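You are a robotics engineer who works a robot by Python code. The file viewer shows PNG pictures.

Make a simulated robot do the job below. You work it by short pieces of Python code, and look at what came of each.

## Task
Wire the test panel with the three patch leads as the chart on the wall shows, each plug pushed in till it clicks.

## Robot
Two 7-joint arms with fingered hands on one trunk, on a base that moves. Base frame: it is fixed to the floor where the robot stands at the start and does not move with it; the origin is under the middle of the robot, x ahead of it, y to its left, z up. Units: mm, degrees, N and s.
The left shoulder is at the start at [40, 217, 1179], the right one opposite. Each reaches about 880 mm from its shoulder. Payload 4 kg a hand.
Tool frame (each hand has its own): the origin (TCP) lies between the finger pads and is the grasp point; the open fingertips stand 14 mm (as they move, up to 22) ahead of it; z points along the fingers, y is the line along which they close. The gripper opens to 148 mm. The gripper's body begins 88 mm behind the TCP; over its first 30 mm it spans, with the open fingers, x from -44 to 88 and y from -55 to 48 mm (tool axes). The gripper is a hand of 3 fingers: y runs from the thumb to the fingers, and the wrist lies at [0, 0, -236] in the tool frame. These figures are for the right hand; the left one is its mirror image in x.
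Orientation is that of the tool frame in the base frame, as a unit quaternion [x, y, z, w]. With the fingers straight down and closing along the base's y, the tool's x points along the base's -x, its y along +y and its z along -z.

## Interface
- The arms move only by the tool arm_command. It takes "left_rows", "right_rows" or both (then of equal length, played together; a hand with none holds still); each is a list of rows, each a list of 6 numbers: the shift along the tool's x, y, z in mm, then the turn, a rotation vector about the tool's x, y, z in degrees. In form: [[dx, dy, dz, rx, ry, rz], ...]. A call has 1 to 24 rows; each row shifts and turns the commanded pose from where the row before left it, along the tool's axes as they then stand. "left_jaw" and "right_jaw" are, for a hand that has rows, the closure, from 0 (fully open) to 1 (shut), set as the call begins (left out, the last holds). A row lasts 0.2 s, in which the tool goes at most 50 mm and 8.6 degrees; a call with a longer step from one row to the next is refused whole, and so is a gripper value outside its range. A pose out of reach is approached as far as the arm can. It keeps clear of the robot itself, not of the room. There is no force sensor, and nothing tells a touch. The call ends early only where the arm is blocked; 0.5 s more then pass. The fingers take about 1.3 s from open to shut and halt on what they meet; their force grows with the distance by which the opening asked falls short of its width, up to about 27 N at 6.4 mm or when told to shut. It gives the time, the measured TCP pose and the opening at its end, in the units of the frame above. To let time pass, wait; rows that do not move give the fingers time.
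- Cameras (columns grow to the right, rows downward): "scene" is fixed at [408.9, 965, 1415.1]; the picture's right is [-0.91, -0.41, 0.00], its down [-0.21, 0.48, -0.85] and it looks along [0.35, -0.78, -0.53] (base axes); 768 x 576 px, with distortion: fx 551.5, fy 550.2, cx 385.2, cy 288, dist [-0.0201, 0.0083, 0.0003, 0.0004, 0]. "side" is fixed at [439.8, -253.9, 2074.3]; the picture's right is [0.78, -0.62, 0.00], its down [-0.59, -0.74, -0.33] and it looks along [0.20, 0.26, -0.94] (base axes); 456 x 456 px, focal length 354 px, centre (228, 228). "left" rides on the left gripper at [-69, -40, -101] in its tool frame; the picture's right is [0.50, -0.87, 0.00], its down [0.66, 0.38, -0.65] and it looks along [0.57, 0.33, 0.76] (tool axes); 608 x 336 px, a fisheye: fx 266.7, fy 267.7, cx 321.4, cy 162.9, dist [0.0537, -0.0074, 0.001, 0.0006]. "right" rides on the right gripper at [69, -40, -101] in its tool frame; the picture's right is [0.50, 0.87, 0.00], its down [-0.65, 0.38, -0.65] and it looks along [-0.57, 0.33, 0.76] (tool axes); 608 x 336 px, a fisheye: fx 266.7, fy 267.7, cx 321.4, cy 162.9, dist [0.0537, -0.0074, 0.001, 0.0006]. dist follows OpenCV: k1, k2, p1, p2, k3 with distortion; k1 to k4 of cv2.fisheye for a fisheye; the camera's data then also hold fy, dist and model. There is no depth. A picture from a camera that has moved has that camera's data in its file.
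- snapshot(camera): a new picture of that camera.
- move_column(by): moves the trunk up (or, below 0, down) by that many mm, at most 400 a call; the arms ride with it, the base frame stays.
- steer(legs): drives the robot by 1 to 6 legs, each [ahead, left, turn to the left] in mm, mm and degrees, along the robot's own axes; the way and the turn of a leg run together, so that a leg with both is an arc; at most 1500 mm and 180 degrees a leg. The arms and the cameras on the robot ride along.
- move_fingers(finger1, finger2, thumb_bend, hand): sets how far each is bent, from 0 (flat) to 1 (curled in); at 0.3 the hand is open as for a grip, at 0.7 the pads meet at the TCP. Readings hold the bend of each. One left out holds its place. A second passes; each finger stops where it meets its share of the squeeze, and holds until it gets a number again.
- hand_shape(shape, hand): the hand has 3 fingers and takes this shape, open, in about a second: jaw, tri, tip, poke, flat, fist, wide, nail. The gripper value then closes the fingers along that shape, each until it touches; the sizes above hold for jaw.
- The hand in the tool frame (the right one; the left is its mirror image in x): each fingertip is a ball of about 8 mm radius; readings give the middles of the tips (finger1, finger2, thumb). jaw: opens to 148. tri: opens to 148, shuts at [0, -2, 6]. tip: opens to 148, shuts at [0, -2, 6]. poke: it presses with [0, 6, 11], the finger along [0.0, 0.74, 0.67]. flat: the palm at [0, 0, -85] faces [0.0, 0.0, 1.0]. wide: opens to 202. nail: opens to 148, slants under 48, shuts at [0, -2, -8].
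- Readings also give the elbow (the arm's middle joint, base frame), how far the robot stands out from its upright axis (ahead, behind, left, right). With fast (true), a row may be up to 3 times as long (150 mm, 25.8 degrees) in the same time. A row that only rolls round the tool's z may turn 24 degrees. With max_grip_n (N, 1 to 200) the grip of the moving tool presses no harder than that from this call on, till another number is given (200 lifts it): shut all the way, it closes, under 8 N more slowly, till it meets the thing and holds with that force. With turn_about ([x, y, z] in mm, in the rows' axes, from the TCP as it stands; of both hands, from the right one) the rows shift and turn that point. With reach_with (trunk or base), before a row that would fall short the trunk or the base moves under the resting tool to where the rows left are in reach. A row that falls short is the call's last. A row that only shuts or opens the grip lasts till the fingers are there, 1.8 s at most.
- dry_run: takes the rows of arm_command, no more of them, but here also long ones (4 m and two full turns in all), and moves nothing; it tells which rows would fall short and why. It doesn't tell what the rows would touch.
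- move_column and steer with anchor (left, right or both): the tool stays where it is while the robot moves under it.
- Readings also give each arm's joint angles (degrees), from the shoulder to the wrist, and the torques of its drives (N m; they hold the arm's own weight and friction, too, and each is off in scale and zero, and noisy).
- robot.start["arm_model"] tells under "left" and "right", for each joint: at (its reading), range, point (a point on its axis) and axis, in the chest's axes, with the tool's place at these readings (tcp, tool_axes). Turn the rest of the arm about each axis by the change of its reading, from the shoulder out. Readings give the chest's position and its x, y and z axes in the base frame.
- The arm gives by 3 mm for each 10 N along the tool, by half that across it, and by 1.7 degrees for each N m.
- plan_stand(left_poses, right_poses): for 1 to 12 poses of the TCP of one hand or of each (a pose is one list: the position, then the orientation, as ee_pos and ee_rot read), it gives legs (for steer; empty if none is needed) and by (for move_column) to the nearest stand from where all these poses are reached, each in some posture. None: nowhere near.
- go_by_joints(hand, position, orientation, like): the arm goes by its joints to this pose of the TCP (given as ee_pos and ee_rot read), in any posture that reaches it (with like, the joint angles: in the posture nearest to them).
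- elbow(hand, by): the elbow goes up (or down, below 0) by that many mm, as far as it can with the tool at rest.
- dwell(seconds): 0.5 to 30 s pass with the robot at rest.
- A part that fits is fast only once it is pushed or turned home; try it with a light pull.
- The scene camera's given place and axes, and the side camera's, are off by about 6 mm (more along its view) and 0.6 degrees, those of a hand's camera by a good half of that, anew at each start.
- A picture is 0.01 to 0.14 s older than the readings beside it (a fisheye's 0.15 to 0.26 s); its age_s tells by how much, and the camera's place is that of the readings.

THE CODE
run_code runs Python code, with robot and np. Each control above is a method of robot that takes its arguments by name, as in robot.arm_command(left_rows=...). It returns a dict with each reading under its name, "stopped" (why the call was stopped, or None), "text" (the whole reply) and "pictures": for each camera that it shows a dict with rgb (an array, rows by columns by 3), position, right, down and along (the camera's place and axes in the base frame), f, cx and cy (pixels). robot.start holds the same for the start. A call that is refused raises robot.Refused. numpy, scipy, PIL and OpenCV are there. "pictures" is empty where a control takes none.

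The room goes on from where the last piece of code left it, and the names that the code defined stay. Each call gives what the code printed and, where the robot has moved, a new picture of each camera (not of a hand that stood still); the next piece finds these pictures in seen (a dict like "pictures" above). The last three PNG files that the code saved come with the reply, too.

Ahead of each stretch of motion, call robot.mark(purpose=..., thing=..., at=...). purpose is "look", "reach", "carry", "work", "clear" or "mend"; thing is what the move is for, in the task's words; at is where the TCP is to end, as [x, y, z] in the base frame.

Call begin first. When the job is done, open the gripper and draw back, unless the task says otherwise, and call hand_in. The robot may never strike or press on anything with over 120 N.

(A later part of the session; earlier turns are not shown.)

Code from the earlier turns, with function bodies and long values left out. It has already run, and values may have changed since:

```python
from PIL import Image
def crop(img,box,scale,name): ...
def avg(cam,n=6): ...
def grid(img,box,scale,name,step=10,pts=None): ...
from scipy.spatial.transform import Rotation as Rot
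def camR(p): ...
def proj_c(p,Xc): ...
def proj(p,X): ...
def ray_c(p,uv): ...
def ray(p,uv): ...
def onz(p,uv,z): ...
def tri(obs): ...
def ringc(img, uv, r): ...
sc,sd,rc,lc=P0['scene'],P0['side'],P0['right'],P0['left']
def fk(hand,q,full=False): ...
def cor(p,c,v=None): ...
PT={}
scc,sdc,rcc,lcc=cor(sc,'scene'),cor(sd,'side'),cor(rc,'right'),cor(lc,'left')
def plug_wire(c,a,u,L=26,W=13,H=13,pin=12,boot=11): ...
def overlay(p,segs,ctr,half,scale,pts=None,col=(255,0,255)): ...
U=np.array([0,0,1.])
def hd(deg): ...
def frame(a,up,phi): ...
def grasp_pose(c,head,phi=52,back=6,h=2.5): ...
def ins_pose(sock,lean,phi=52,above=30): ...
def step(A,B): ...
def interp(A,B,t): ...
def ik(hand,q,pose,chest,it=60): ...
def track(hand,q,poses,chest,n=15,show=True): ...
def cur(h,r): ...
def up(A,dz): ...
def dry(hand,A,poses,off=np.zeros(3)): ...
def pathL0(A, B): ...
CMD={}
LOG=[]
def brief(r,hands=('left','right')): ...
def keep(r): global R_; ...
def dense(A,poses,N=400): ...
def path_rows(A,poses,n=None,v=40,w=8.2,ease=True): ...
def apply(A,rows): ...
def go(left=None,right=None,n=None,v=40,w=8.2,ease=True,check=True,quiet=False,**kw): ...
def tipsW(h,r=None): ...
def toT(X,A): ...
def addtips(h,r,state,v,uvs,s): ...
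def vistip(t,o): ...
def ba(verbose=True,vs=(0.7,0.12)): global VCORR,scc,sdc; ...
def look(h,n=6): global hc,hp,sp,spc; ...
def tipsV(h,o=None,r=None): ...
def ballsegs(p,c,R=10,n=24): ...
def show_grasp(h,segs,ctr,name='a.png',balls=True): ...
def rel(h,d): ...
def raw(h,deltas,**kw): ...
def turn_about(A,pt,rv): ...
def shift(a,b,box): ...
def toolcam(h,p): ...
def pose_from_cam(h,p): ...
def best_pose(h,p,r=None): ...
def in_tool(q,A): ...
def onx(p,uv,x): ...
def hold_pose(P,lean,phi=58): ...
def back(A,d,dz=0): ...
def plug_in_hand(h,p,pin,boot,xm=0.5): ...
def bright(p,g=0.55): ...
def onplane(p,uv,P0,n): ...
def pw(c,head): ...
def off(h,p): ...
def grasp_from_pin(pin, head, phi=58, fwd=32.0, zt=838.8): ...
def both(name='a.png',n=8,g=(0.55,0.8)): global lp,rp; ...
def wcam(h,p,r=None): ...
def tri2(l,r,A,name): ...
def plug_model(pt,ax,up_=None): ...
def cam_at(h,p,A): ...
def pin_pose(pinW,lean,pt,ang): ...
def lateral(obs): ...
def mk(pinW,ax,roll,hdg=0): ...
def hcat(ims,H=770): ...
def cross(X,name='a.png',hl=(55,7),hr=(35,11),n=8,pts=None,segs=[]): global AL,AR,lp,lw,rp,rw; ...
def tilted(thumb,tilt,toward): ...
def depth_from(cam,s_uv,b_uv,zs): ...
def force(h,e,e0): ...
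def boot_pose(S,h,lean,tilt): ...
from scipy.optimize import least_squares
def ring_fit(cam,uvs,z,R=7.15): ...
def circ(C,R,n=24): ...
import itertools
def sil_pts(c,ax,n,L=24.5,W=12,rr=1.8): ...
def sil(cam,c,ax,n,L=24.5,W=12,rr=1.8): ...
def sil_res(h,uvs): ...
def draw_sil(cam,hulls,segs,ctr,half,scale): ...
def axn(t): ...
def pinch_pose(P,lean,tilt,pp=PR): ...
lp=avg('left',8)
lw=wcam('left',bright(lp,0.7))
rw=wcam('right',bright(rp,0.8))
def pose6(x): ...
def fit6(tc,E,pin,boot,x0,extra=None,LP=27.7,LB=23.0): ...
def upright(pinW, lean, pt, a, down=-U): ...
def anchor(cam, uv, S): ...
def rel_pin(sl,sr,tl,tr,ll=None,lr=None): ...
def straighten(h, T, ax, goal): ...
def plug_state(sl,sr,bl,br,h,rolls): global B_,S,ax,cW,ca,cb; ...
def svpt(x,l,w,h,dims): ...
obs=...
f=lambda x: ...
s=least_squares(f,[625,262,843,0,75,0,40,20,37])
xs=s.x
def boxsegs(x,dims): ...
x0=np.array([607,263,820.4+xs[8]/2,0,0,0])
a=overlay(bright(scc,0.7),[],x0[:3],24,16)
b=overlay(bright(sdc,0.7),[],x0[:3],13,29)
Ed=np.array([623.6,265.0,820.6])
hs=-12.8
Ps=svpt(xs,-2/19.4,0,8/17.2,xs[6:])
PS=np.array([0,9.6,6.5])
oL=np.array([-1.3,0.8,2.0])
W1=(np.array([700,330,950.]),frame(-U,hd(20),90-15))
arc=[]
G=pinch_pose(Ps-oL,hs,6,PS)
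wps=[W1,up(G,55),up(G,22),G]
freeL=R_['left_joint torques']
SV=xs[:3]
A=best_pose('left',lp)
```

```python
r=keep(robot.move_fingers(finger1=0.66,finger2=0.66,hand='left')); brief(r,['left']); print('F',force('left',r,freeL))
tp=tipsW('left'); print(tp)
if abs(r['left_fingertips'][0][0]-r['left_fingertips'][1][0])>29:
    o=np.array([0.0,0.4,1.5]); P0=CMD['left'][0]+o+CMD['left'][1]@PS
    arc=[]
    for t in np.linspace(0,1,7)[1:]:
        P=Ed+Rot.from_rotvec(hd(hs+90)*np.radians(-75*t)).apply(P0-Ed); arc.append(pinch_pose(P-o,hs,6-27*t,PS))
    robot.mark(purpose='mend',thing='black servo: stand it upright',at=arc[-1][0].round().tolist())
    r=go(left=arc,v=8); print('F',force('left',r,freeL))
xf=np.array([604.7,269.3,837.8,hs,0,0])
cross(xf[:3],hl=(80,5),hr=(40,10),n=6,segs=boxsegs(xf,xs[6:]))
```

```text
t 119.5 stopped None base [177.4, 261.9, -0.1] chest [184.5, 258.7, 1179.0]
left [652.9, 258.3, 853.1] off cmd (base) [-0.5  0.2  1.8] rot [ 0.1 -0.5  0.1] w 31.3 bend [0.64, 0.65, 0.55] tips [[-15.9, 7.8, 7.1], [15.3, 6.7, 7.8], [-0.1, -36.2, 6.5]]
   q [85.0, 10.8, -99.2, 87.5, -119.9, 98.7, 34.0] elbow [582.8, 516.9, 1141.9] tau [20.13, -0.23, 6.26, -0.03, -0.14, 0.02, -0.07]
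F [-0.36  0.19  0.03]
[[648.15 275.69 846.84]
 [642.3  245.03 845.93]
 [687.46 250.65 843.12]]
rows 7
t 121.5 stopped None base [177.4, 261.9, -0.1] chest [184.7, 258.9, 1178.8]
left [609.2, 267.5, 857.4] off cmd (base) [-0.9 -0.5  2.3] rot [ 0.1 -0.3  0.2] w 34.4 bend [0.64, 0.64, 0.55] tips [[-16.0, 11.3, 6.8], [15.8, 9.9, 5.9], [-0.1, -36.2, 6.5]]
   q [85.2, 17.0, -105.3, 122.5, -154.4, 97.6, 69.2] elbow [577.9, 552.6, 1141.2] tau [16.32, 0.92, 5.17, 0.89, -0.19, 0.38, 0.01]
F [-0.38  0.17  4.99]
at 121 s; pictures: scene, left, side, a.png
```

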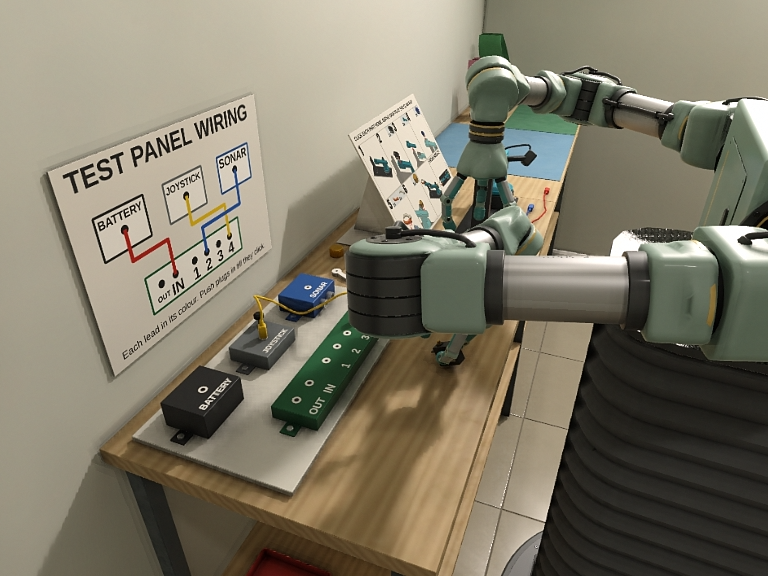

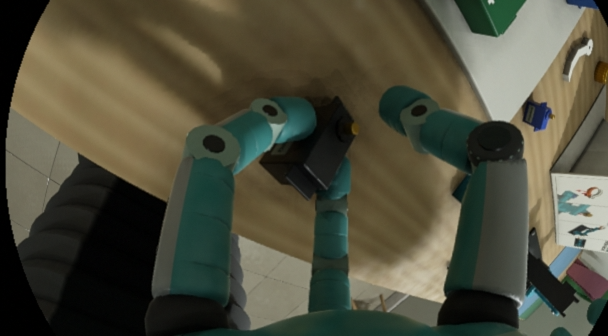

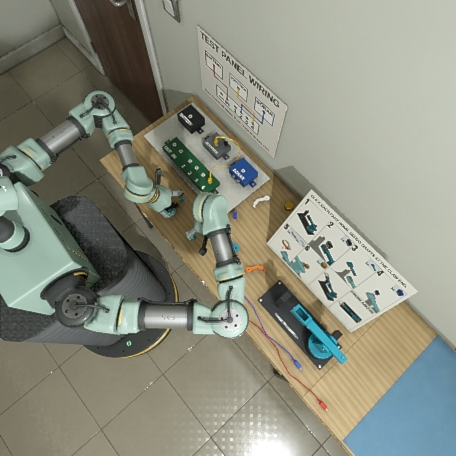

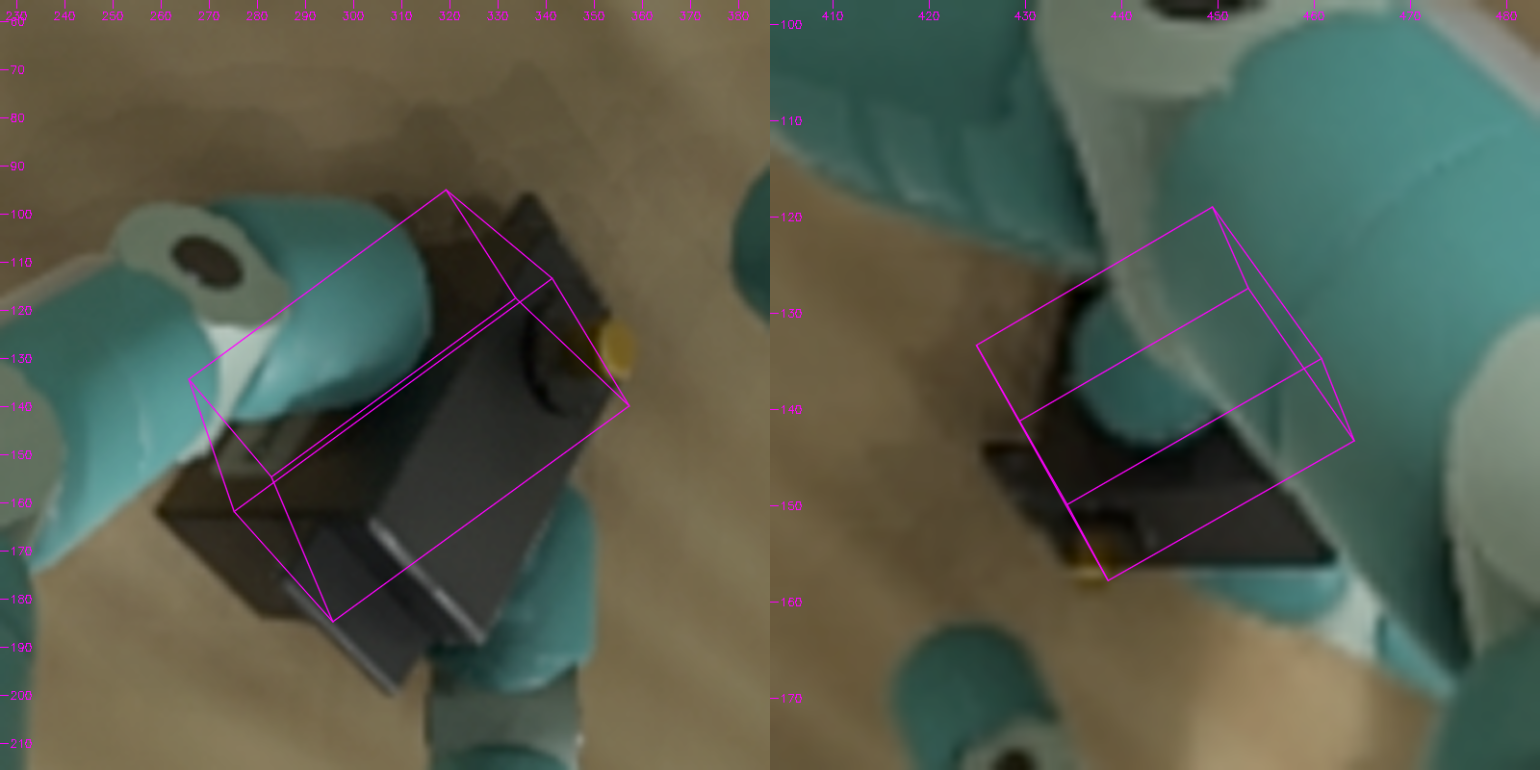

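```python
obs=[(lw,(-1,1,-1),(259,161.5)),(lw,(-1,-1,-1),(281,184)),(lw,(-1,1,1),(303.5,164)),(lw,(-1,-1,1),(327,189.5)),(lw,(1,1,1),(330,114)),(lw,(1,-1,1),(353,138)),
     (rw,(-1,1,1),(462.3,155.8)),(rw,(1,-1,-1),(434.5,127))]
f=lambda x: np.concatenate([proj(c,svpt(x,*k,np.array([39.5,18.5,35])))[0]-u for c,k,u in obs])
s=least_squares(f,[600,268,845,hs,37,0],loss='soft_l1'); xn=s.x; print(xn.round(1),s.fun.round(1)); DS=np.array([39.5,18.5,35])
print('edge',svpt(xn,1,0,-1,DS))
cross(xn[:3],hl=(80,5),hr=(40,10),n=6,segs=boxsegs(xn,DS))
```

```text
[601.2 267.5 843.1 -13.7  37.4  -0.9] [-0.6  1.3 -2.3  0.8  0.3 -0.1 -2.2  0.6 12.1 -8.1  4.6 -5.7 -1.4 -1.9 -0.3 -3. ]
edge [606.12 266.04 817.25]
at 121 s; pictures: a.png
```

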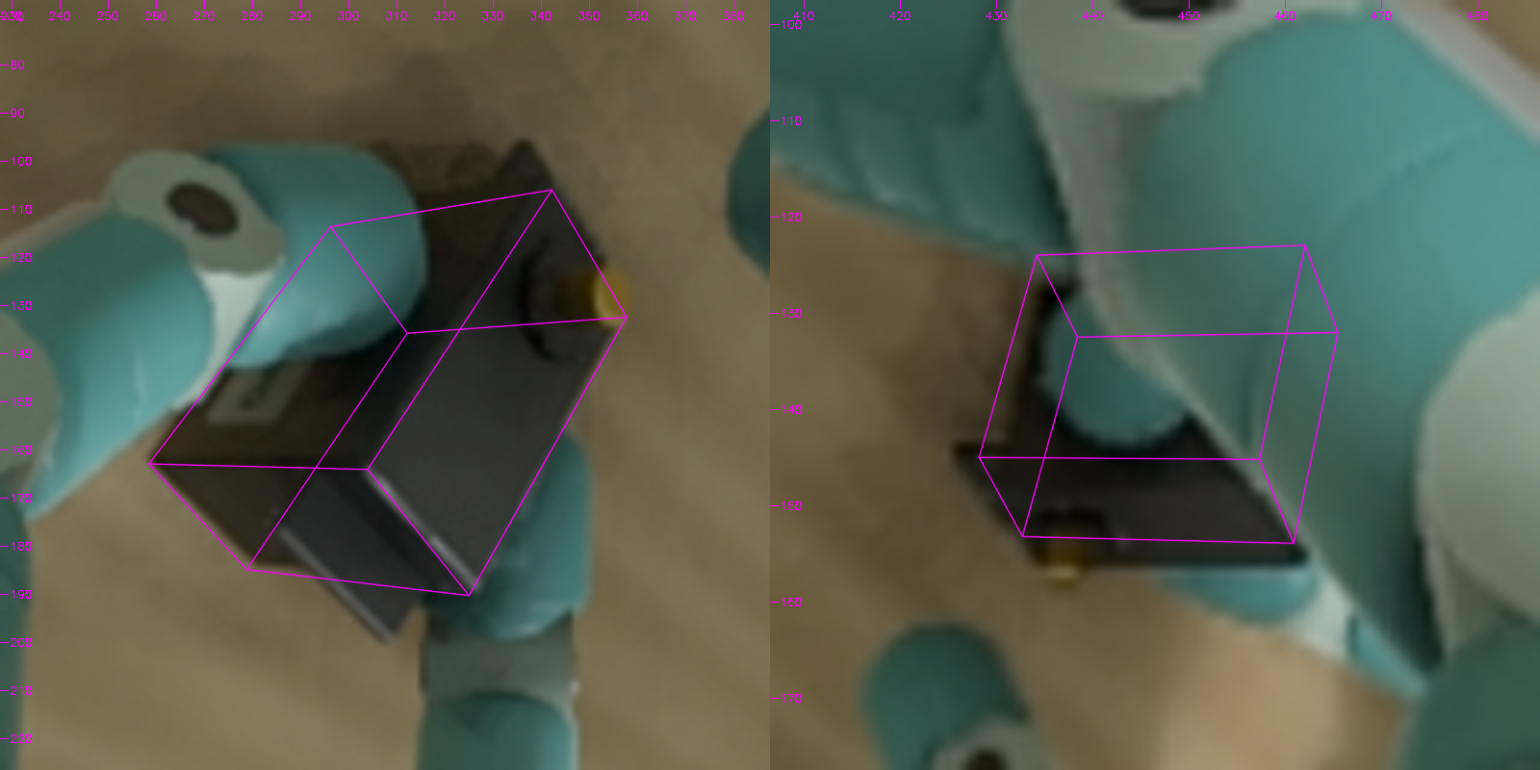

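```python
Ed=np.array([606.5,266.3,820.4]); PS2=np.array([0,10.6,6.4]); o=np.array([-0.9,-0.5,2.3])
P0=CMD['left'][0]+o+CMD['left'][1]@PS2; print(P0)
arc=[]
for t in np.linspace(0,1,5)[1:]:
    P=Ed+Rot.from_rotvec(hd(hs+90)*np.radians(-38*t)).apply(P0-Ed)-U*0.7*t; arc.append(pinch_pose(P-o,hs,-21,PS2))
r=go(left=arc,v=7); print('F',force('left',r,freeL))
xf=np.array([587.2,270.7,837.9,hs,0,0])
cross(xf[:3],hl=(80,5),hr=(40,10),n=6,segs=boxsegs(xf,DS))
```

```text
[601.74 269.19 847.66]
rows 4
t 122.7 stopped None base [177.4, 261.9, -0.1] chest [184.5, 259.0, 1178.9]
left [595.5, 271.7, 850.3] off cmd (base) [0.7 0.2 4.9] rot [-0.  -0.3  0.2] w 33.3 bend [0.63, 0.65, 0.55] tips [[-17.3, 8.8, 8.3], [14.1, 10.5, 7.2], [-0.1, -36.2, 6.5]]
   q [84.3, 17.0, -106.6, 125.1, -157.2, 98.9, 71.4] elbow [572.3, 551.5, 1136.3] tau [12.19, -0.77, 2.49, 1.77, 0.75, 0.46, 0.04]
F [ 2.36  1.8  13.44]
at 123 s; pictures: scene, left, side, a.png
```

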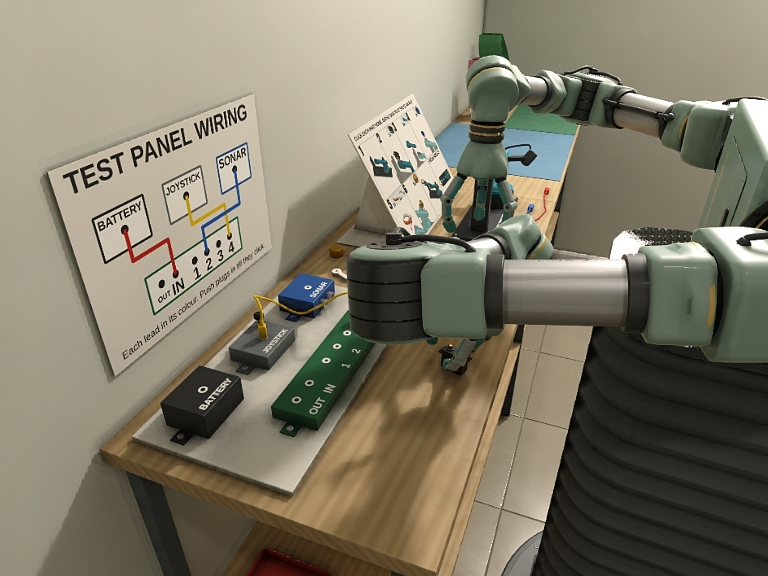

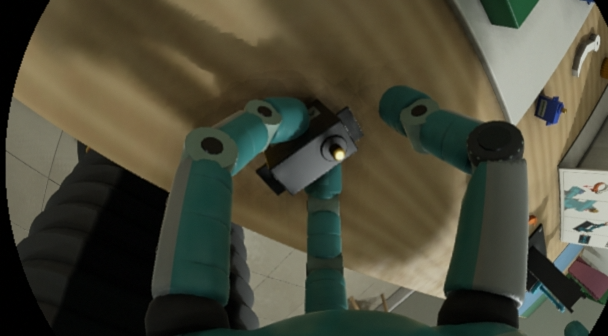

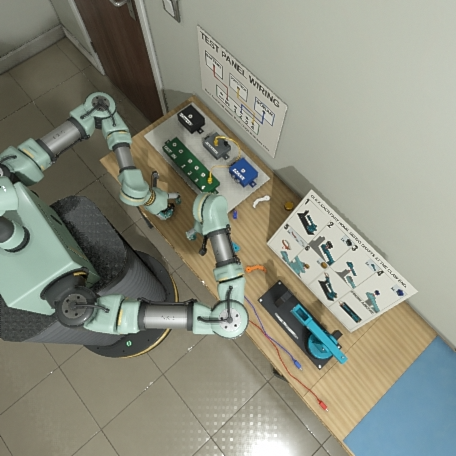

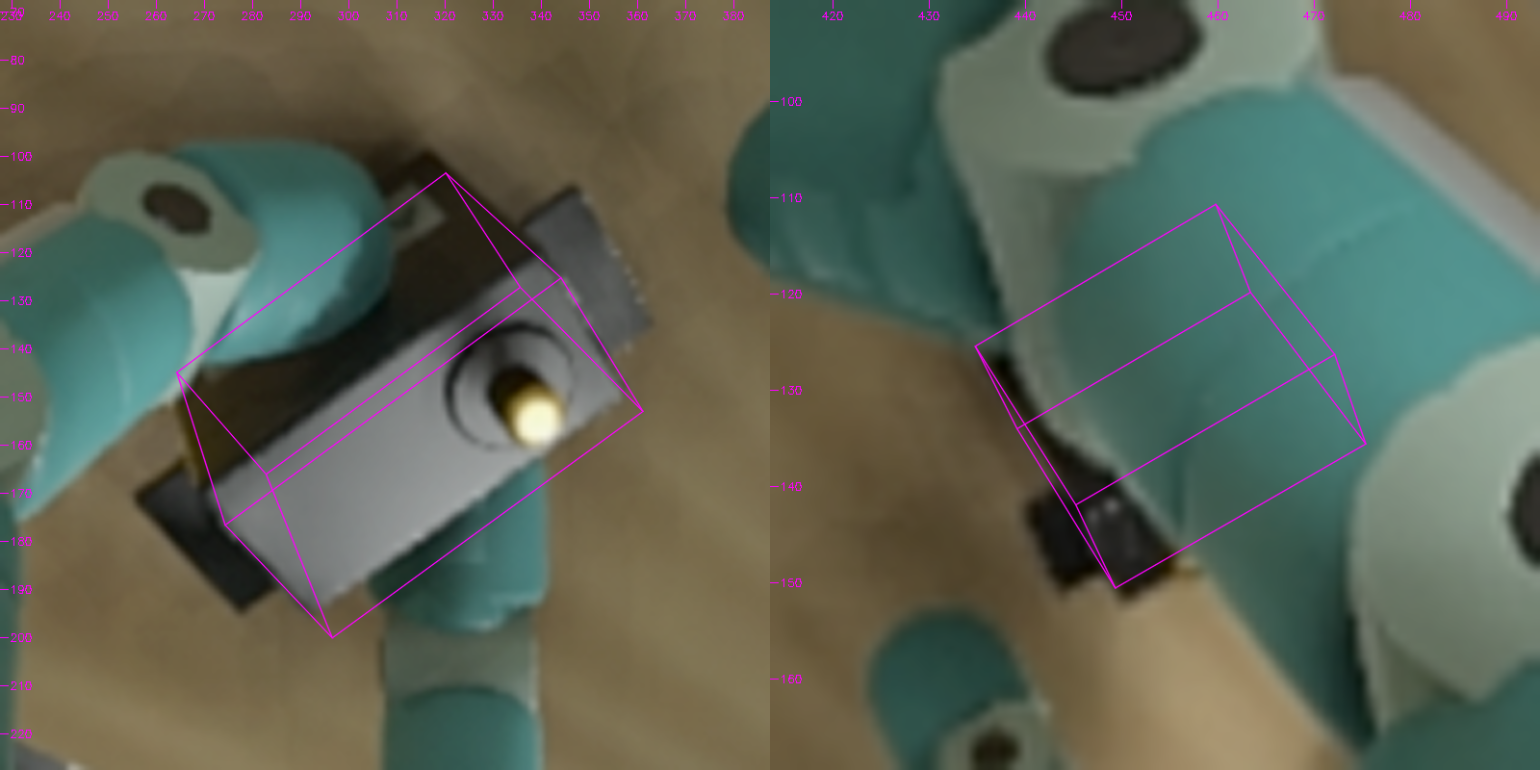

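```python
A=CMD['left']; c0=np.array([586.5,273.0,838])
B=turn_about(A,c0,np.array([0,0,4.5])); B=(B[0]+[24.5+1,-9.5+0.5,0],B[1])
robot.mark(purpose='mend',thing='black servo: back to its place',at=up(B,3).__getitem__(0).round().tolist())
r=go(left=[up(A,7.5),up(B,7.5),up(B,3.0)],v=10); print('F',force('left',r,freeL))
xf=np.array([611,263.5,837.9,-8.3,0,0])
cross(xf[:3],hl=(80,5),hr=(40,10),n=4,segs=boxsegs(xf,DS))
```

```text
rows 5
t 124.3 stopped None base [177.4, 261.9, -0.1] chest [184.6, 259.2, 1178.8]
left [619.7, 265.3, 849.9] off cmd (base) [-0.7  2.2  1.5] rot [ 0.2 -0.  -0.2] w 31.9 bend [0.65, 0.65, 0.55] tips [[-14.1, 8.3, 6.9], [17.8, 5.9, 6.5], [-0.1, -36.2, 6.5]]
   q [84.0, 15.6, -105.0, 119.0, -154.8, 98.7, 70.7] elbow [577.7, 545.3, 1135.8] tau [16.36, 0.4, 5.62, 0.82, -0.24, 0.06, -0.03]
F [-0.47  1.51  5.08]
at 124 s; pictures: scene, left, side, a.png
```

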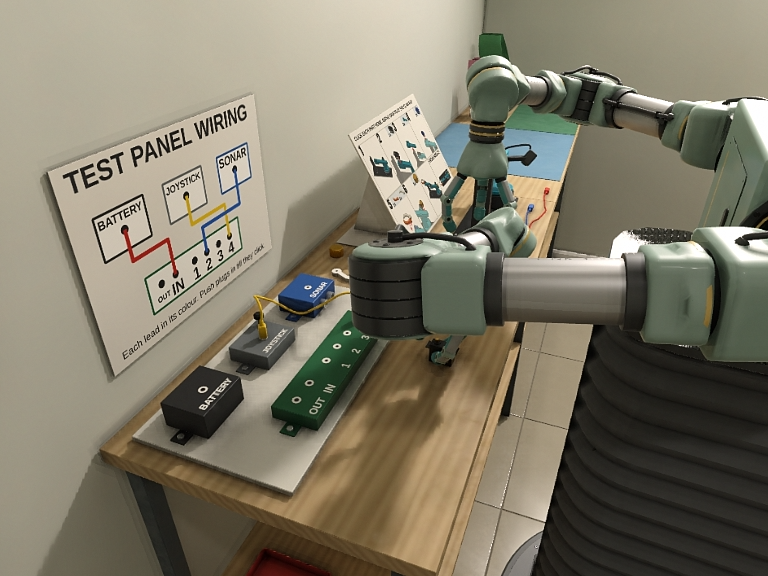

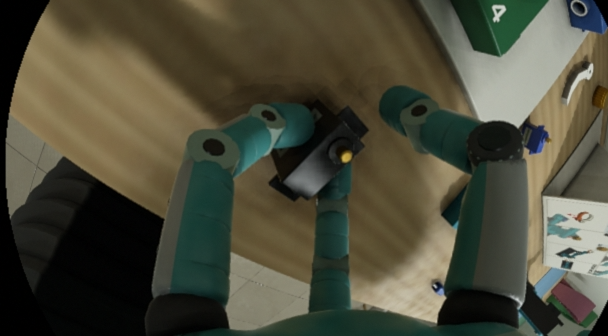

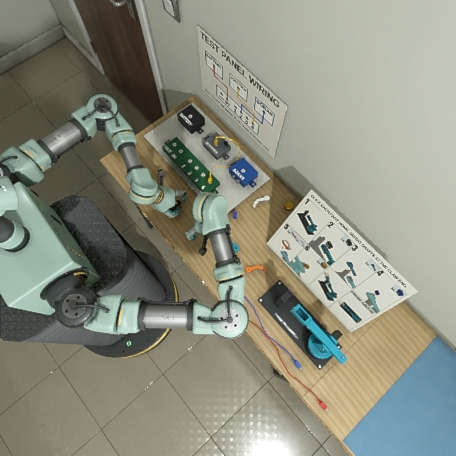

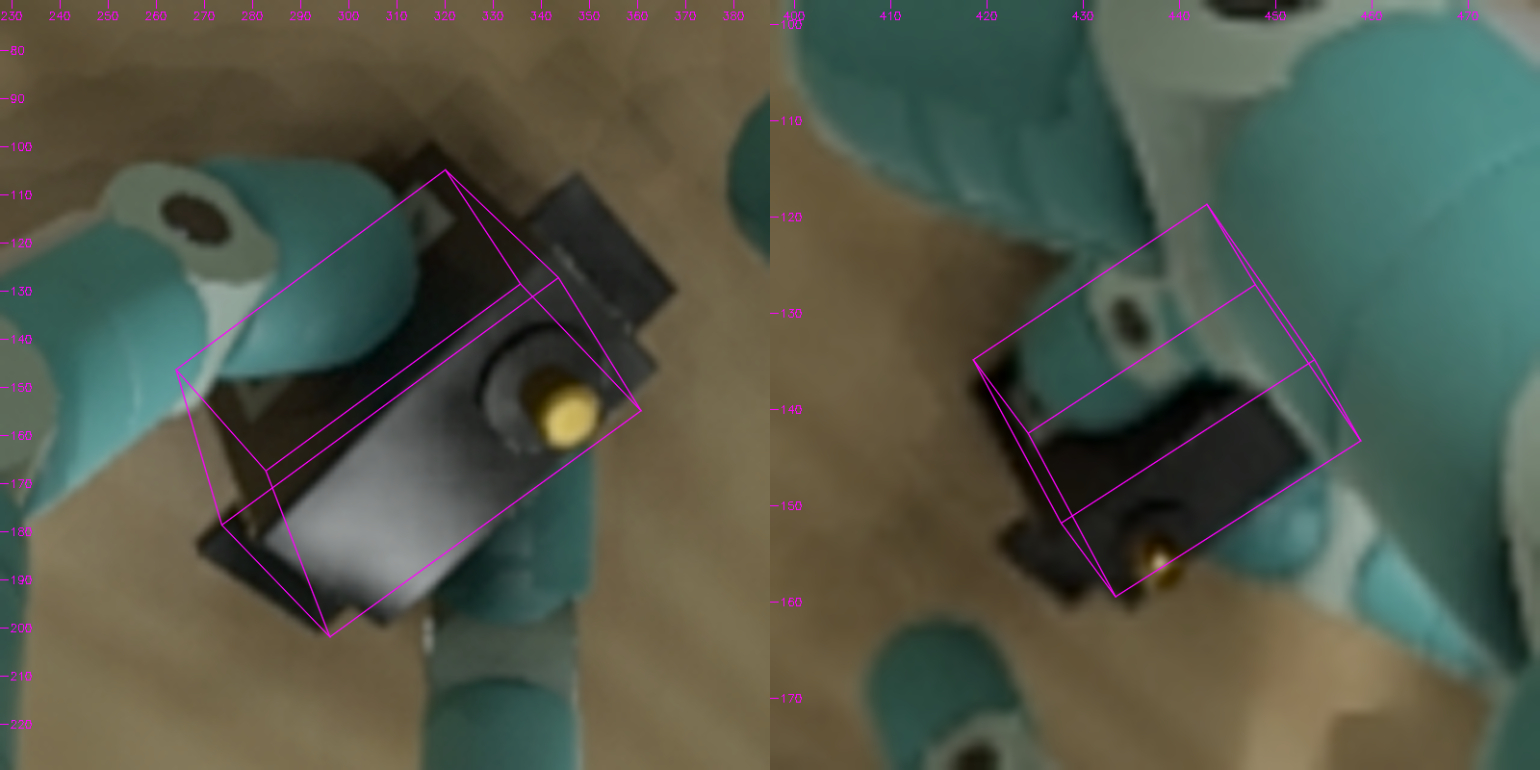

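```python
def desc(e,h):
    P,Q=cur(h,e); t=-Q[:,1]; z=Q[:,2]; x=Q[:,0]
    lean=np.degrees(np.arctan2(*(np.cross(x,U)*-1)[[1,0]])); tilt=np.degrees(np.arctan2(-z@hd(lean),-z[2]))
    return '%s %s lean %.0f tilt %.0f b %s'%(h[0],P.round().tolist(),lean,tilt,e[h+'_bend'])
for i,e in enumerate(LOG[:32]):
    try: print(i,e['t'],e['robot x, y, heading'],e['chest position'][2],desc(e,'left'),'|',desc(e,'right'))
    except Exception as ex: print(i,ex)
print(PT['yL'],PT['yR'])
sdp=avg('side',10); scp=avg('scene',10)
a=grid(sdp['rgb'],(205,255,335,420),6,None,10); b=grid(scp['rgb'],(490,175,570,280),9,None,10)
Image.fromarray(hcat([a,b],990)).save('a.png')
```

```text
0 2.6 [177.5, 262.0, -0.1] 1178.4 l [626.0, 339.0, 1096.0] lean -90 tilt -0 b [0.3, 0.3, 0.3] | r [530.0, -24.0, 1114.0] lean -90 tilt 0 b [0.3, 0.3, 0.3]
1 8.0 [177.4, 261.9, -0.1] 1181.3 l [549.0, 434.0, 900.0] lean 93 tilt -52 b [0.62, 0.61, 0.61] | r [531.0, -27.0, 1113.0] lean -90 tilt 0 b [0.3, 0.3, 0.3]
2 9.9 [177.4, 261.9, -0.1] 1181.3 l [547.0, 436.0, 859.0] lean 93 tilt -58 b [0.64, 0.64, 0.64] | r [531.0, -27.0, 1113.0] lean -90 tilt 0 b [0.3, 0.3, 0.3]
3 11.0 [177.4, 261.9, -0.1] 1181.3 l [549.0, 437.0, 843.0] lean 93 tilt -58 b [0.64, 0.64, 0.64] | r [531.0, -27.0, 1113.0] lean -90 tilt 0 b [0.3, 0.3, 0.3]
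4 12.1 [177.4, 261.9, -0.1] 1181.3 l [547.0, 438.0, 842.0] lean 93 tilt -58 b [0.66, 0.66, 0.7] | r [531.0, -27.0, 1113.0] lean -90 tilt 0 b [0.3, 0.3, 0.3]
5 13.9 [177.4, 261.9, -0.1] 1181.3 l [548.0, 431.0, 877.0] lean 93 tilt -58 b [0.67, 0.69, 0.71] | r [531.0, -27.0, 1113.0] lean -90 tilt 0 b [0.3, 0.3, 0.3]
6 15.3 [177.4, 261.9, -0.1] 1181.3 l [549.0, 437.0, 858.0] lean 93 tilt -58 b [0.63, 0.63, 0.63] | r [531.0, -27.0, 1113.0] lean -90 tilt 0 b [0.3, 0.3, 0.3]
7 16.4 [177.4, 261.9, -0.1] 1181.3 l [550.0, 439.0, 839.0] lean 97 tilt -58 b [0.64, 0.64, 0.63] | r [531.0, -27.0, 1113.0] lean -90 tilt 0 b [0.3, 0.3, 0.3]
8 17.2 [177.4, 261.9, -0.1] 1181.3 l [550.0, 440.0, 839.0] lean 97 tilt -58 b [0.66, 0.66, 0.68] | r [531.0, -27.0, 1113.0] lean -90 tilt 0 b [0.3, 0.3, 0.3]
9 18.8 [177.4, 261.9, -0.1] 1181.3 l [551.0, 432.0, 870.0] lean 97 tilt -58 b [0.66, 0.66, 0.68] | r [531.0, -27.0, 1113.0] lean -90 tilt 0 b [0.3, 0.3, 0.3]
10 19.6 [177.4, 261.9, -0.1] 1181.3 l [551.0, 432.0, 869.0] lean 97 tilt -58 b [0.66, 0.66, 0.7] | r [531.0, -27.0, 1113.0] lean -90 tilt 0 b [0.3, 0.3, 0.3]
11 24.0 [177.4, 261.9, -0.1] 1177.5 l [551.0, 408.0, 894.0] lean 102 tilt 32 b [0.66, 0.66, 0.7] | r [565.0, 86.0, 871.0] lean -88 tilt -58 b [0.64, 0.64, 0.63]
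12 26.7 [177.4, 261.9, -0.1] 1177.5 l [552.0, 385.0, 885.0] lean 102 tilt 32 b [0.66, 0.66, 0.7] | r [565.0, 51.0, 841.0] lean -95 tilt -58 b [0.64, 0.64, 0.63]
13 27.8 [177.4, 261.9, -0.1] 1177.4 l [552.0, 385.0, 885.0] lean 102 tilt 32 b [0.66, 0.66, 0.7] | r [563.0, 50.0, 839.0] lean -95 tilt -58 b [0.66, 0.66, 0.63]
14 29.2 [177.4, 261.9, -0.1] 1177.5 l [552.0, 385.0, 885.0] lean 102 tilt 32 b [0.66, 0.67, 0.69] | r [563.0, 50.0, 839.0] lean -95 tilt -58 b [0.66, 0.66, 0.63]
15 33.7 [177.4, 261.9, -0.1] 1176.1 l [581.0, 383.0, 956.0] lean 110 tilt 40 b [0.66, 0.67, 0.69] | r [597.0, 163.0, 959.0] lean -105 tilt 32 b [0.66, 0.66, 0.63]
16 39.7 [177.4, 261.9, -0.1] 1179.5 l [888.0, 386.0, 910.0] lean 122 tilt 53 b [0.66, 0.67, 0.69] | r [725.0, 194.0, 1014.0] lean -140 tilt 32 b [0.66, 0.66, 0.63]
17 41.4 [177.4, 261.9, -0.1] 1179.5 l [889.0, 386.0, 891.0] lean 122 tilt 53 b [0.66, 0.67, 0.69] | r [725.0, 192.0, 1015.0] lean -140 tilt 32 b [0.66, 0.66, 0.63]
18 43.1 [177.4, 261.9, -0.1] 1179.5 l [886.0, 387.0, 883.0] lean 122 tilt 53 b [0.66, 0.67, 0.69] | r [724.0, 192.0, 1015.0] lean -140 tilt 32 b [0.66, 0.66, 0.63]
19 45.5 [177.4, 261.9, -0.1] 1179.5 l [886.0, 385.0, 885.0] lean 122 tilt 27 b [0.7, 0.69, 0.69] | r [724.0, 192.0, 1015.0] lean -140 tilt 32 b [0.66, 0.66, 0.63]
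20 46.5 [177.4, 261.9, -0.1] 1179.5 l [880.0, 392.0, 886.0] lean 122 tilt 27 b [0.72, 0.7, 0.69] | r [725.0, 192.0, 1015.0] lean -140 tilt 32 b [0.66, 0.66, 0.63]
21 47.5 [177.4, 261.9, -0.1] 1179.5 l [883.0, 393.0, 886.0] lean 122 tilt 27 b [0.59, 0.59, 0.59] | r [725.0, 192.0, 1015.0] lean -140 tilt 32 b [0.66, 0.66, 0.63]
22 49.6 [177.4, 261.9, -0.1] 1179.1 l [896.0, 372.0, 887.0] lean 113 tilt 13 b [0.59, 0.59, 0.59] | r [725.0, 193.0, 1014.0] lean -140 tilt 32 b [0.66, 0.66, 0.63]
23 51.4 [177.4, 261.9, -0.1] 1179.1 l [896.0, 374.0, 888.0] lean 113 tilt 13 b [0.66, 0.69, 0.67] | r [725.0, 193.0, 1014.0] lean -140 tilt 32 b [0.66, 0.66, 0.63]
24 53.4 [177.4, 261.9, -0.1] 1178.5 l [894.0, 373.0, 881.0] lean 113 tilt 13 b [0.68, 0.69, 0.68] | r [725.0, 193.0, 1016.0] lean -140 tilt 32 b [0.66, 0.66, 0.63]
25 55.0 [177.3, 261.9, -0.1] 1178.2 l [891.0, 376.0, 875.0] lean 113 tilt 13 b [0.69, 0.73, 0.69] | r [724.0, 194.0, 1016.0] lean -140 tilt 32 b [0.66, 0.66, 0.63]
26 55.9 [177.4, 261.9, -0.1] 1178.7 l [891.0, 376.0, 876.0] lean 113 tilt 12 b [0.7, 0.73, 0.69] | r [724.0, 194.0, 1016.0] lean -140 tilt 32 b [0.66, 0.66, 0.63]
27 57.8 [177.4, 261.9, -0.1] 1178.5 l [895.0, 375.0, 884.0] lean 113 tilt 13 b [0.6, 0.61, 0.6] | r [725.0, 194.0, 1015.0] lean -140 tilt 32 b [0.66, 0.66, 0.63]
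28 59.4 [177.4, 261.9, -0.1] 1178.5 l [896.0, 372.0, 903.0] lean 114 tilt 4 b [0.62, 0.62, 0.62] | r [725.0, 193.0, 1014.0] lean -140 tilt 32 b [0.66, 0.66, 0.63]
29 61.2 [177.4, 261.9, -0.1] 1178.5 l [896.0, 372.0, 903.0] lean 114 tilt 4 b [0.7, 0.71, 0.67] | r [725.0, 193.0, 1014.0] lean -140 tilt 32 b [0.66, 0.66, 0.63]
30 62.4 [177.4, 261.9, -0.1] 1178.5 l [896.0, 372.0, 903.0] lean 114 tilt 4 b [0.68, 0.68, 0.68] | r [725.0, 193.0, 1014.0] lean -140 tilt 32 b [0.66, 0.66, 0.63]
31 64.5 [177.4, 261.9, -0.1] 1178.8 l [897.0, 372.0, 893.0] lean 115 tilt 5 b [0.66, 0.68, 0.68] | r [724.0, 192.0, 1016.0] lean -140 tilt 32 b [0.66, 0.66, 0.63]
[548.08 445.72 826.73] [565.52  39.03 826.6 ]
at 124 s; pictures: a.png
```

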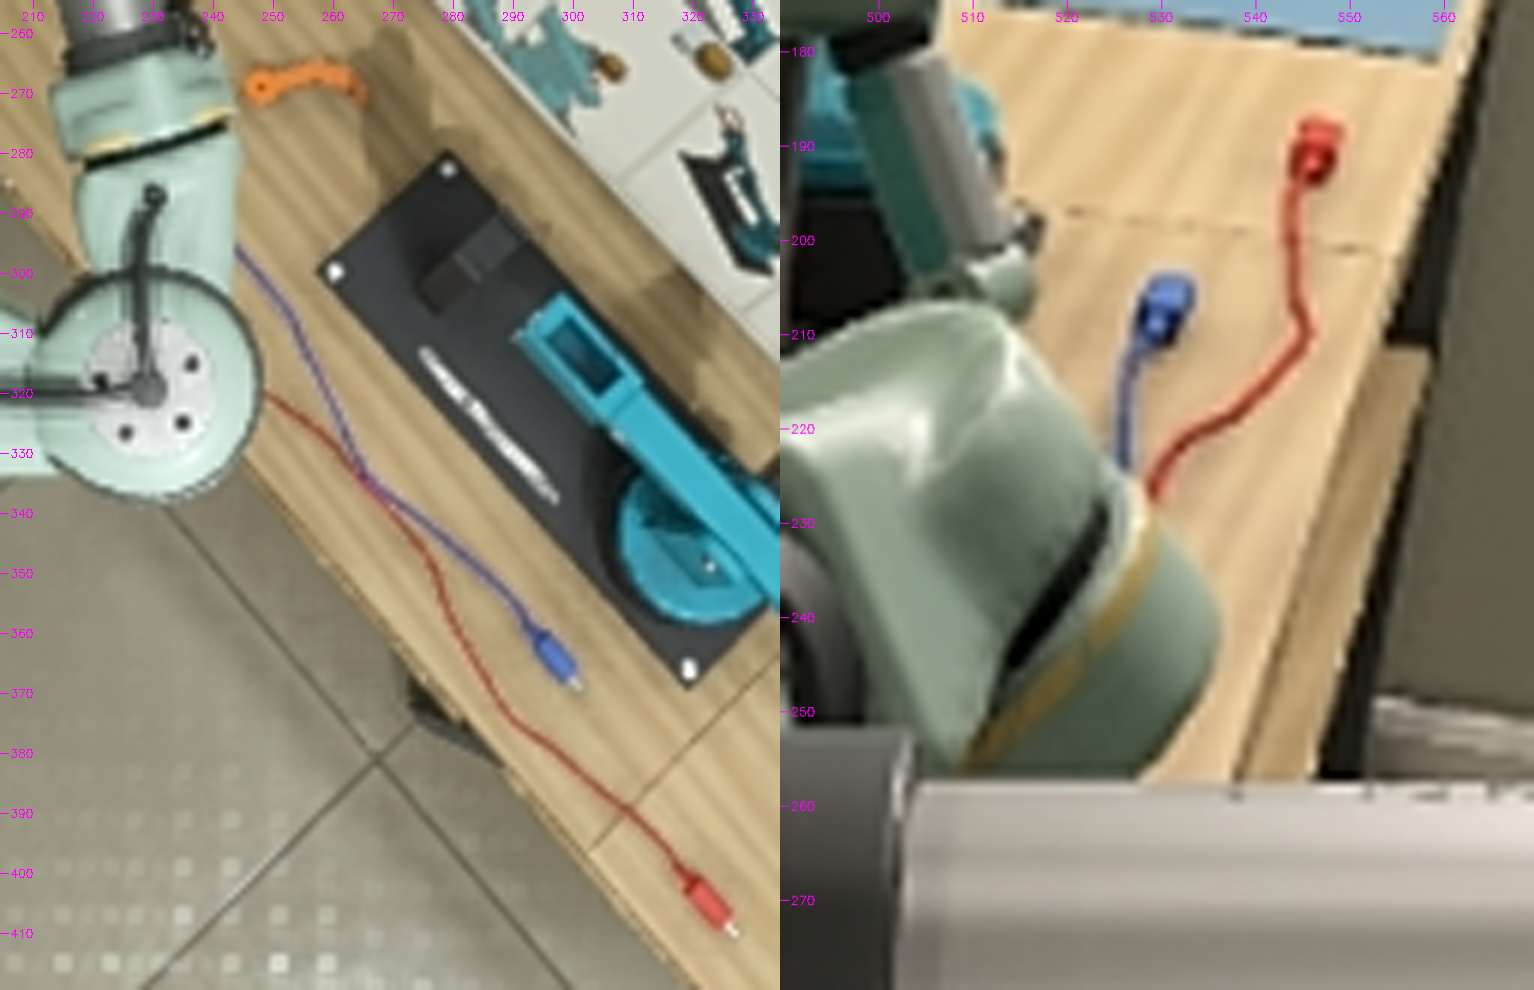

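```python
DY=-480.
bL=np.array(PT['bL']); bR=np.array(PT['bR']); print(bL,bR)
GL=grasp_from_pin(bL+hd(92)*27.5,92); preL=up(back(GL,42,6),45); preL=(preL[0]-[0,DY,0],preL[1]); print(preL[0])
WR=(np.array([548,-5,1000.]),frame(-U,hd(-88),90))
A0=CMD['left']
wl=[up(A0,22),(A0[0]+[-4,8,58],A0[1]),(np.array([600,345,935.]),frame(-U,hd(42),90+38)),preL]
rowsL=[[0]*6]+[np.round(x,3).tolist() for x in path_rows(A0,wl,None,30,8.2)]
rowsR=[np.round(x,3).tolist() for x in path_rows(CMD['right'],[WR],len(rowsL),30,8.2)]
print(len(rowsL),len(rowsR)); track('left',R_['left_joint angles'],wl,np.array(R_['chest position']))
t=robot.dry_run(left_rows=rowsL,right_rows=rowsR)['text']; print(t)
if t.startswith('every'):
    robot.mark(purpose='clear',thing='black servo',at=preL[0].round().tolist())
    r=keep(robot.arm_command(left_rows=rowsL,right_rows=rowsR,left_jaw=0.62,right_jaw=0.83)); CMD['left']=apply(A0,rowsL); CMD['right']=apply(CMD['right'],rowsR); brief(r)
```

```text
[592.86 -33.95 826.6 ] [ 601.8  -441.48  826.63]
[594.26 405.96 912.06]
17 17
left [620. 263. 870.] q [  85.   16. -103.  119. -153.  100.   69.] err 0.0 worst 0.0 elbow [ 578.  546. 1144.] wrist [ 537.  275. 1090.]
left [616. 271. 906.] q [  89.   17. -100.  122. -149.  103.   67.] err 0.0 worst 0.0 elbow [ 577.  556. 1168.] wrist [ 533.  283. 1126.]
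left [600. 345. 935.] q [  97.    7. -110.  125. -158.  135.  109.] err 0.2 worst 0.3 elbow [ 584.  494. 1216.] wrist [ 492.  248. 1121.]
left [594. 406. 912.] q [  93.   -1. -122.   93. -151.  157.  117.] err 0.2 worst 0.3 elbow [ 585.  444. 1183.] wrist [ 601.  206. 1037.]
every row is in reach
left fingertips at the last pose, as now bent (base frame): [[577.0, 407.0, 902.0], [609.0, 409.0, 903.0], [592.0, 430.0, 940.0]]
right fingertips at the last pose, as now bent (base frame): [[504.0, 19.0, 996.0], [589.0, 21.0, 996.0], [550.0, -54.0, 996.0]]
t 128.8 stopped None base [177.4, 261.9, -0.1] chest [184.1, 259.2, 1175.6]
left [592.2, 406.3, 913.8] off cmd (base) [-2.1  0.3  1.7] rot [ 0.2 -0.3  0.2] w 56.6 bend [0.55, 0.55, 0.55] tips [[-31.3, 18.4, 6.3], [31.0, 17.2, 5.9], [-0.1, -36.2, 6.5]]
   q [98.0, -3.4, -127.5, 95.5, -133.3, 141.2, 131.1] elbow [583.0, 431.2, 1209.7] tau [18.78, 0.64, 4.77, -0.47, 0.02, 0.5, -0.02]
right [547.4, -4.2, 1002.2] off cmd (base) [-0.6  0.8  2.2] rot [ 0.2 -0.2  0.3] w 24.8 bend [0.64, 0.63, 0.64] tips [[16.9, 10.0, 5.5], [-17.9, 10.3, 6.5], [0.0, -20.1, 6.0]]
   q [89.1, 58.5, -74.7, 130.5, -125.7, 126.0, 115.8] elbow [429.4, -254.5, 1182.3] tau [12.77, 0.01, 6.58, -0.47, 0.06, -0.04, -0.08]
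at 129 s; pictures: scene, right, left, side
```

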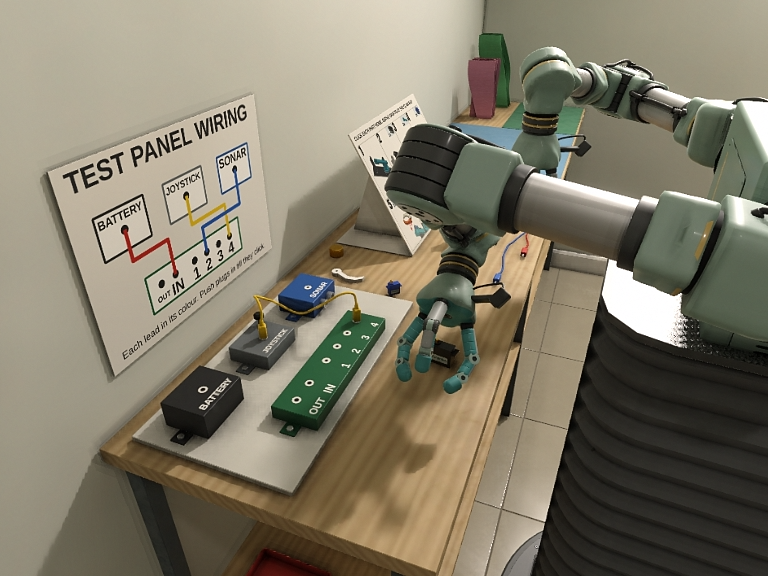

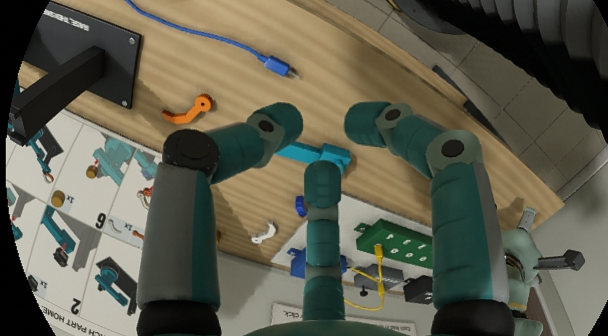

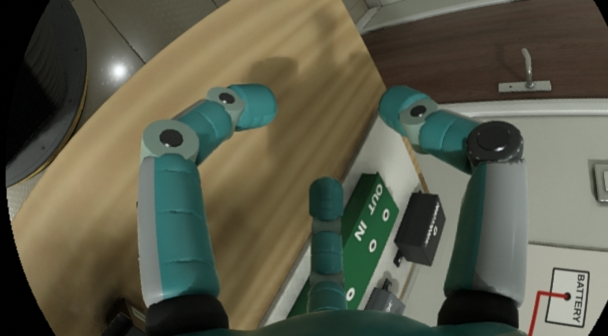

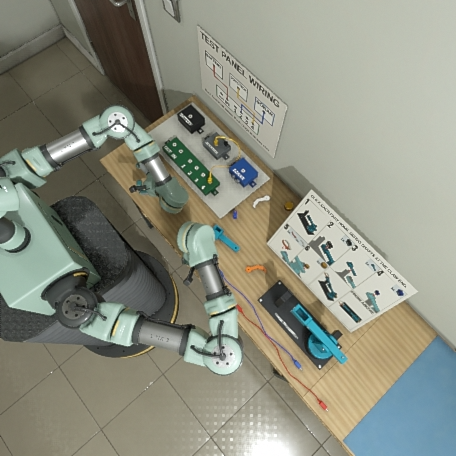

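```python
print(R_['stands out'])
rp=avg('right',8); rw=wcam('right',rp)
a=overlay(bright(rw,0.7),pw(bL,92),bL,35,11); b=grid(bright(rp,0.6)['rgb'],(0,0,160,160),5,None,10)
Image.fromarray(hcat([a,b])).save('a.png')
a=grid(sd['rgb'],(250,275,355,380),8,None,10); b=grid(sc['rgb'],(450,130,540,255),7,None,10)
Image.fromarray(hcat([a,b],860)).save('b.png')
```

```text
[486.0, 276.0, 277.0, 584.0]
at 129 s; pictures: a.png, b.png
```

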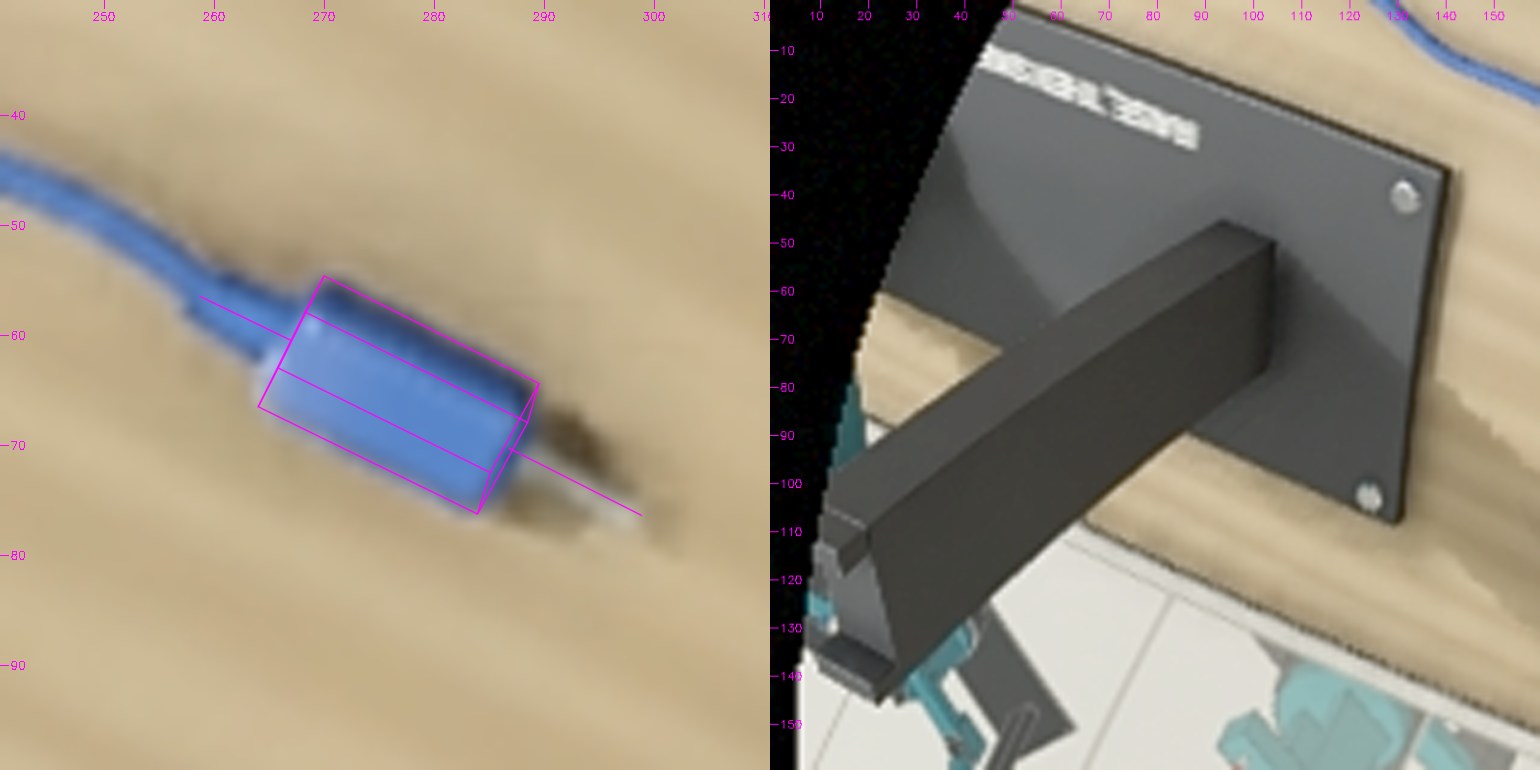

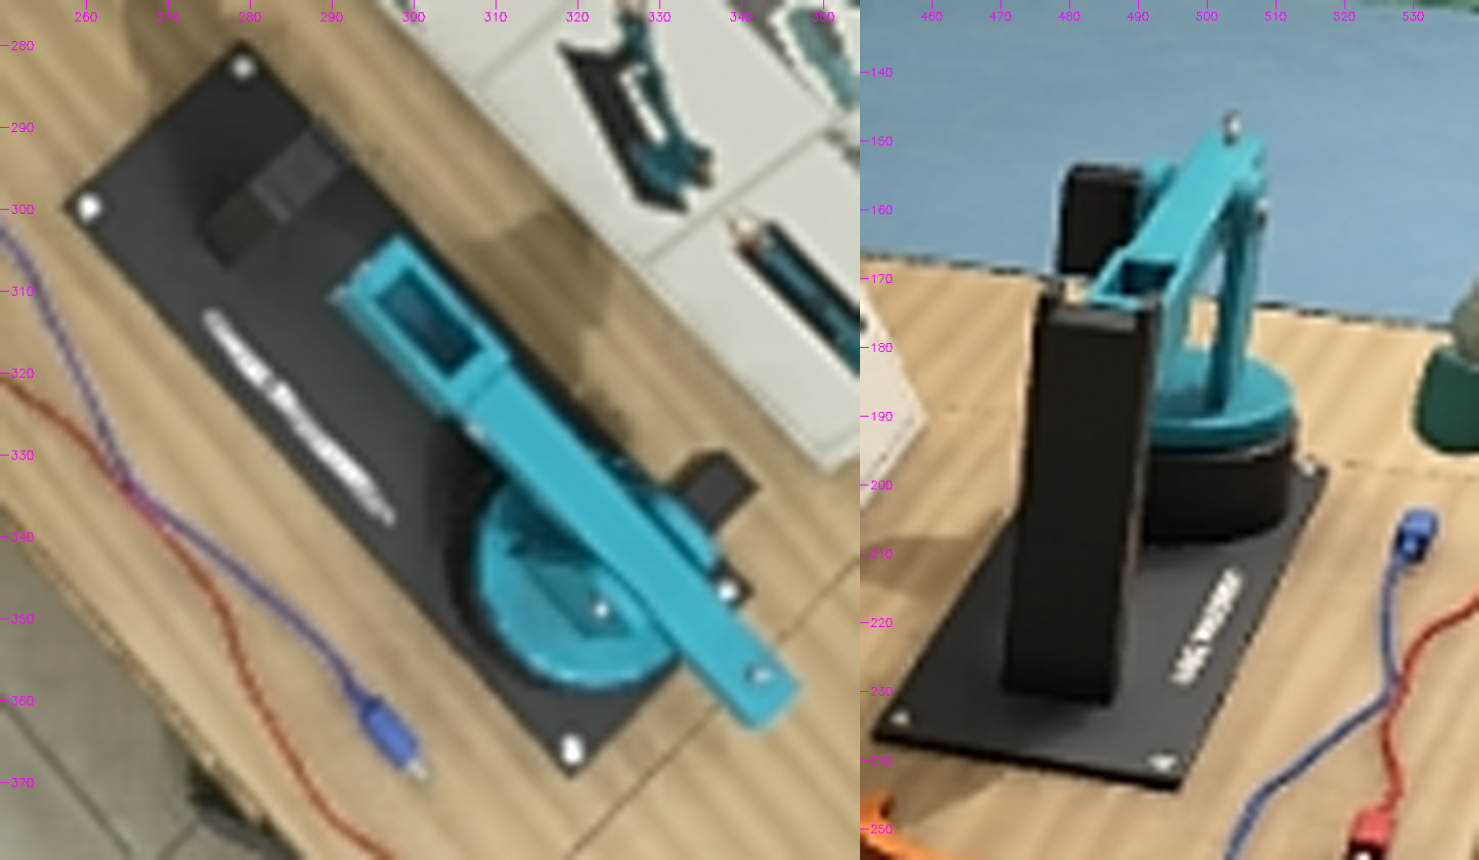

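```python
for u in [(93.5,45.5),(104.5,49.5),(141,35)]: print(onz(rw,np.array(u),826).round(1))
print('post top',tri([(rw,np.array([20.5,110])),(scc,np.array([492.5,172.5]))]))
print('arm end',tri([(sdc,np.array([343,363])),(scc,np.array([508,149.5]))]), tri([(sdc,np.array([290,310.5])),(scc,np.array([494.5,172]))]))
print('base cyl',onz(sdc,np.array([311.5,353]),872).round(1))
print(onz(rw,np.array([298.5,77]),826.6),onz(rw,np.array([257.8,56.8]),826.6))
```

```text
[ 673.6 -260.6  826. ]
[ 672. -242.  826.]
[ 632.7 -193.6  826. ]
post top (array([ 667.4 , -234.56,  975.91]), [array([-4.54,  4.95]), array([0.65, 2.49])])
arm end (array([ 693.43, -505.67,  955.14]), [array([-0.14,  0.16]), array([-0.22, -0.06])]) (array([ 674.42, -292.28,  962.4 ]), [array([ 0.63, -0.71]), array([1.18, 0.35])])
base cyl [ 654.8 -438.8  872. ]
[592.79  -6.83 826.6 ] [594.49 -56.52 826.6 ]
at 129 s; pictures: none, as the robot has not moved
```

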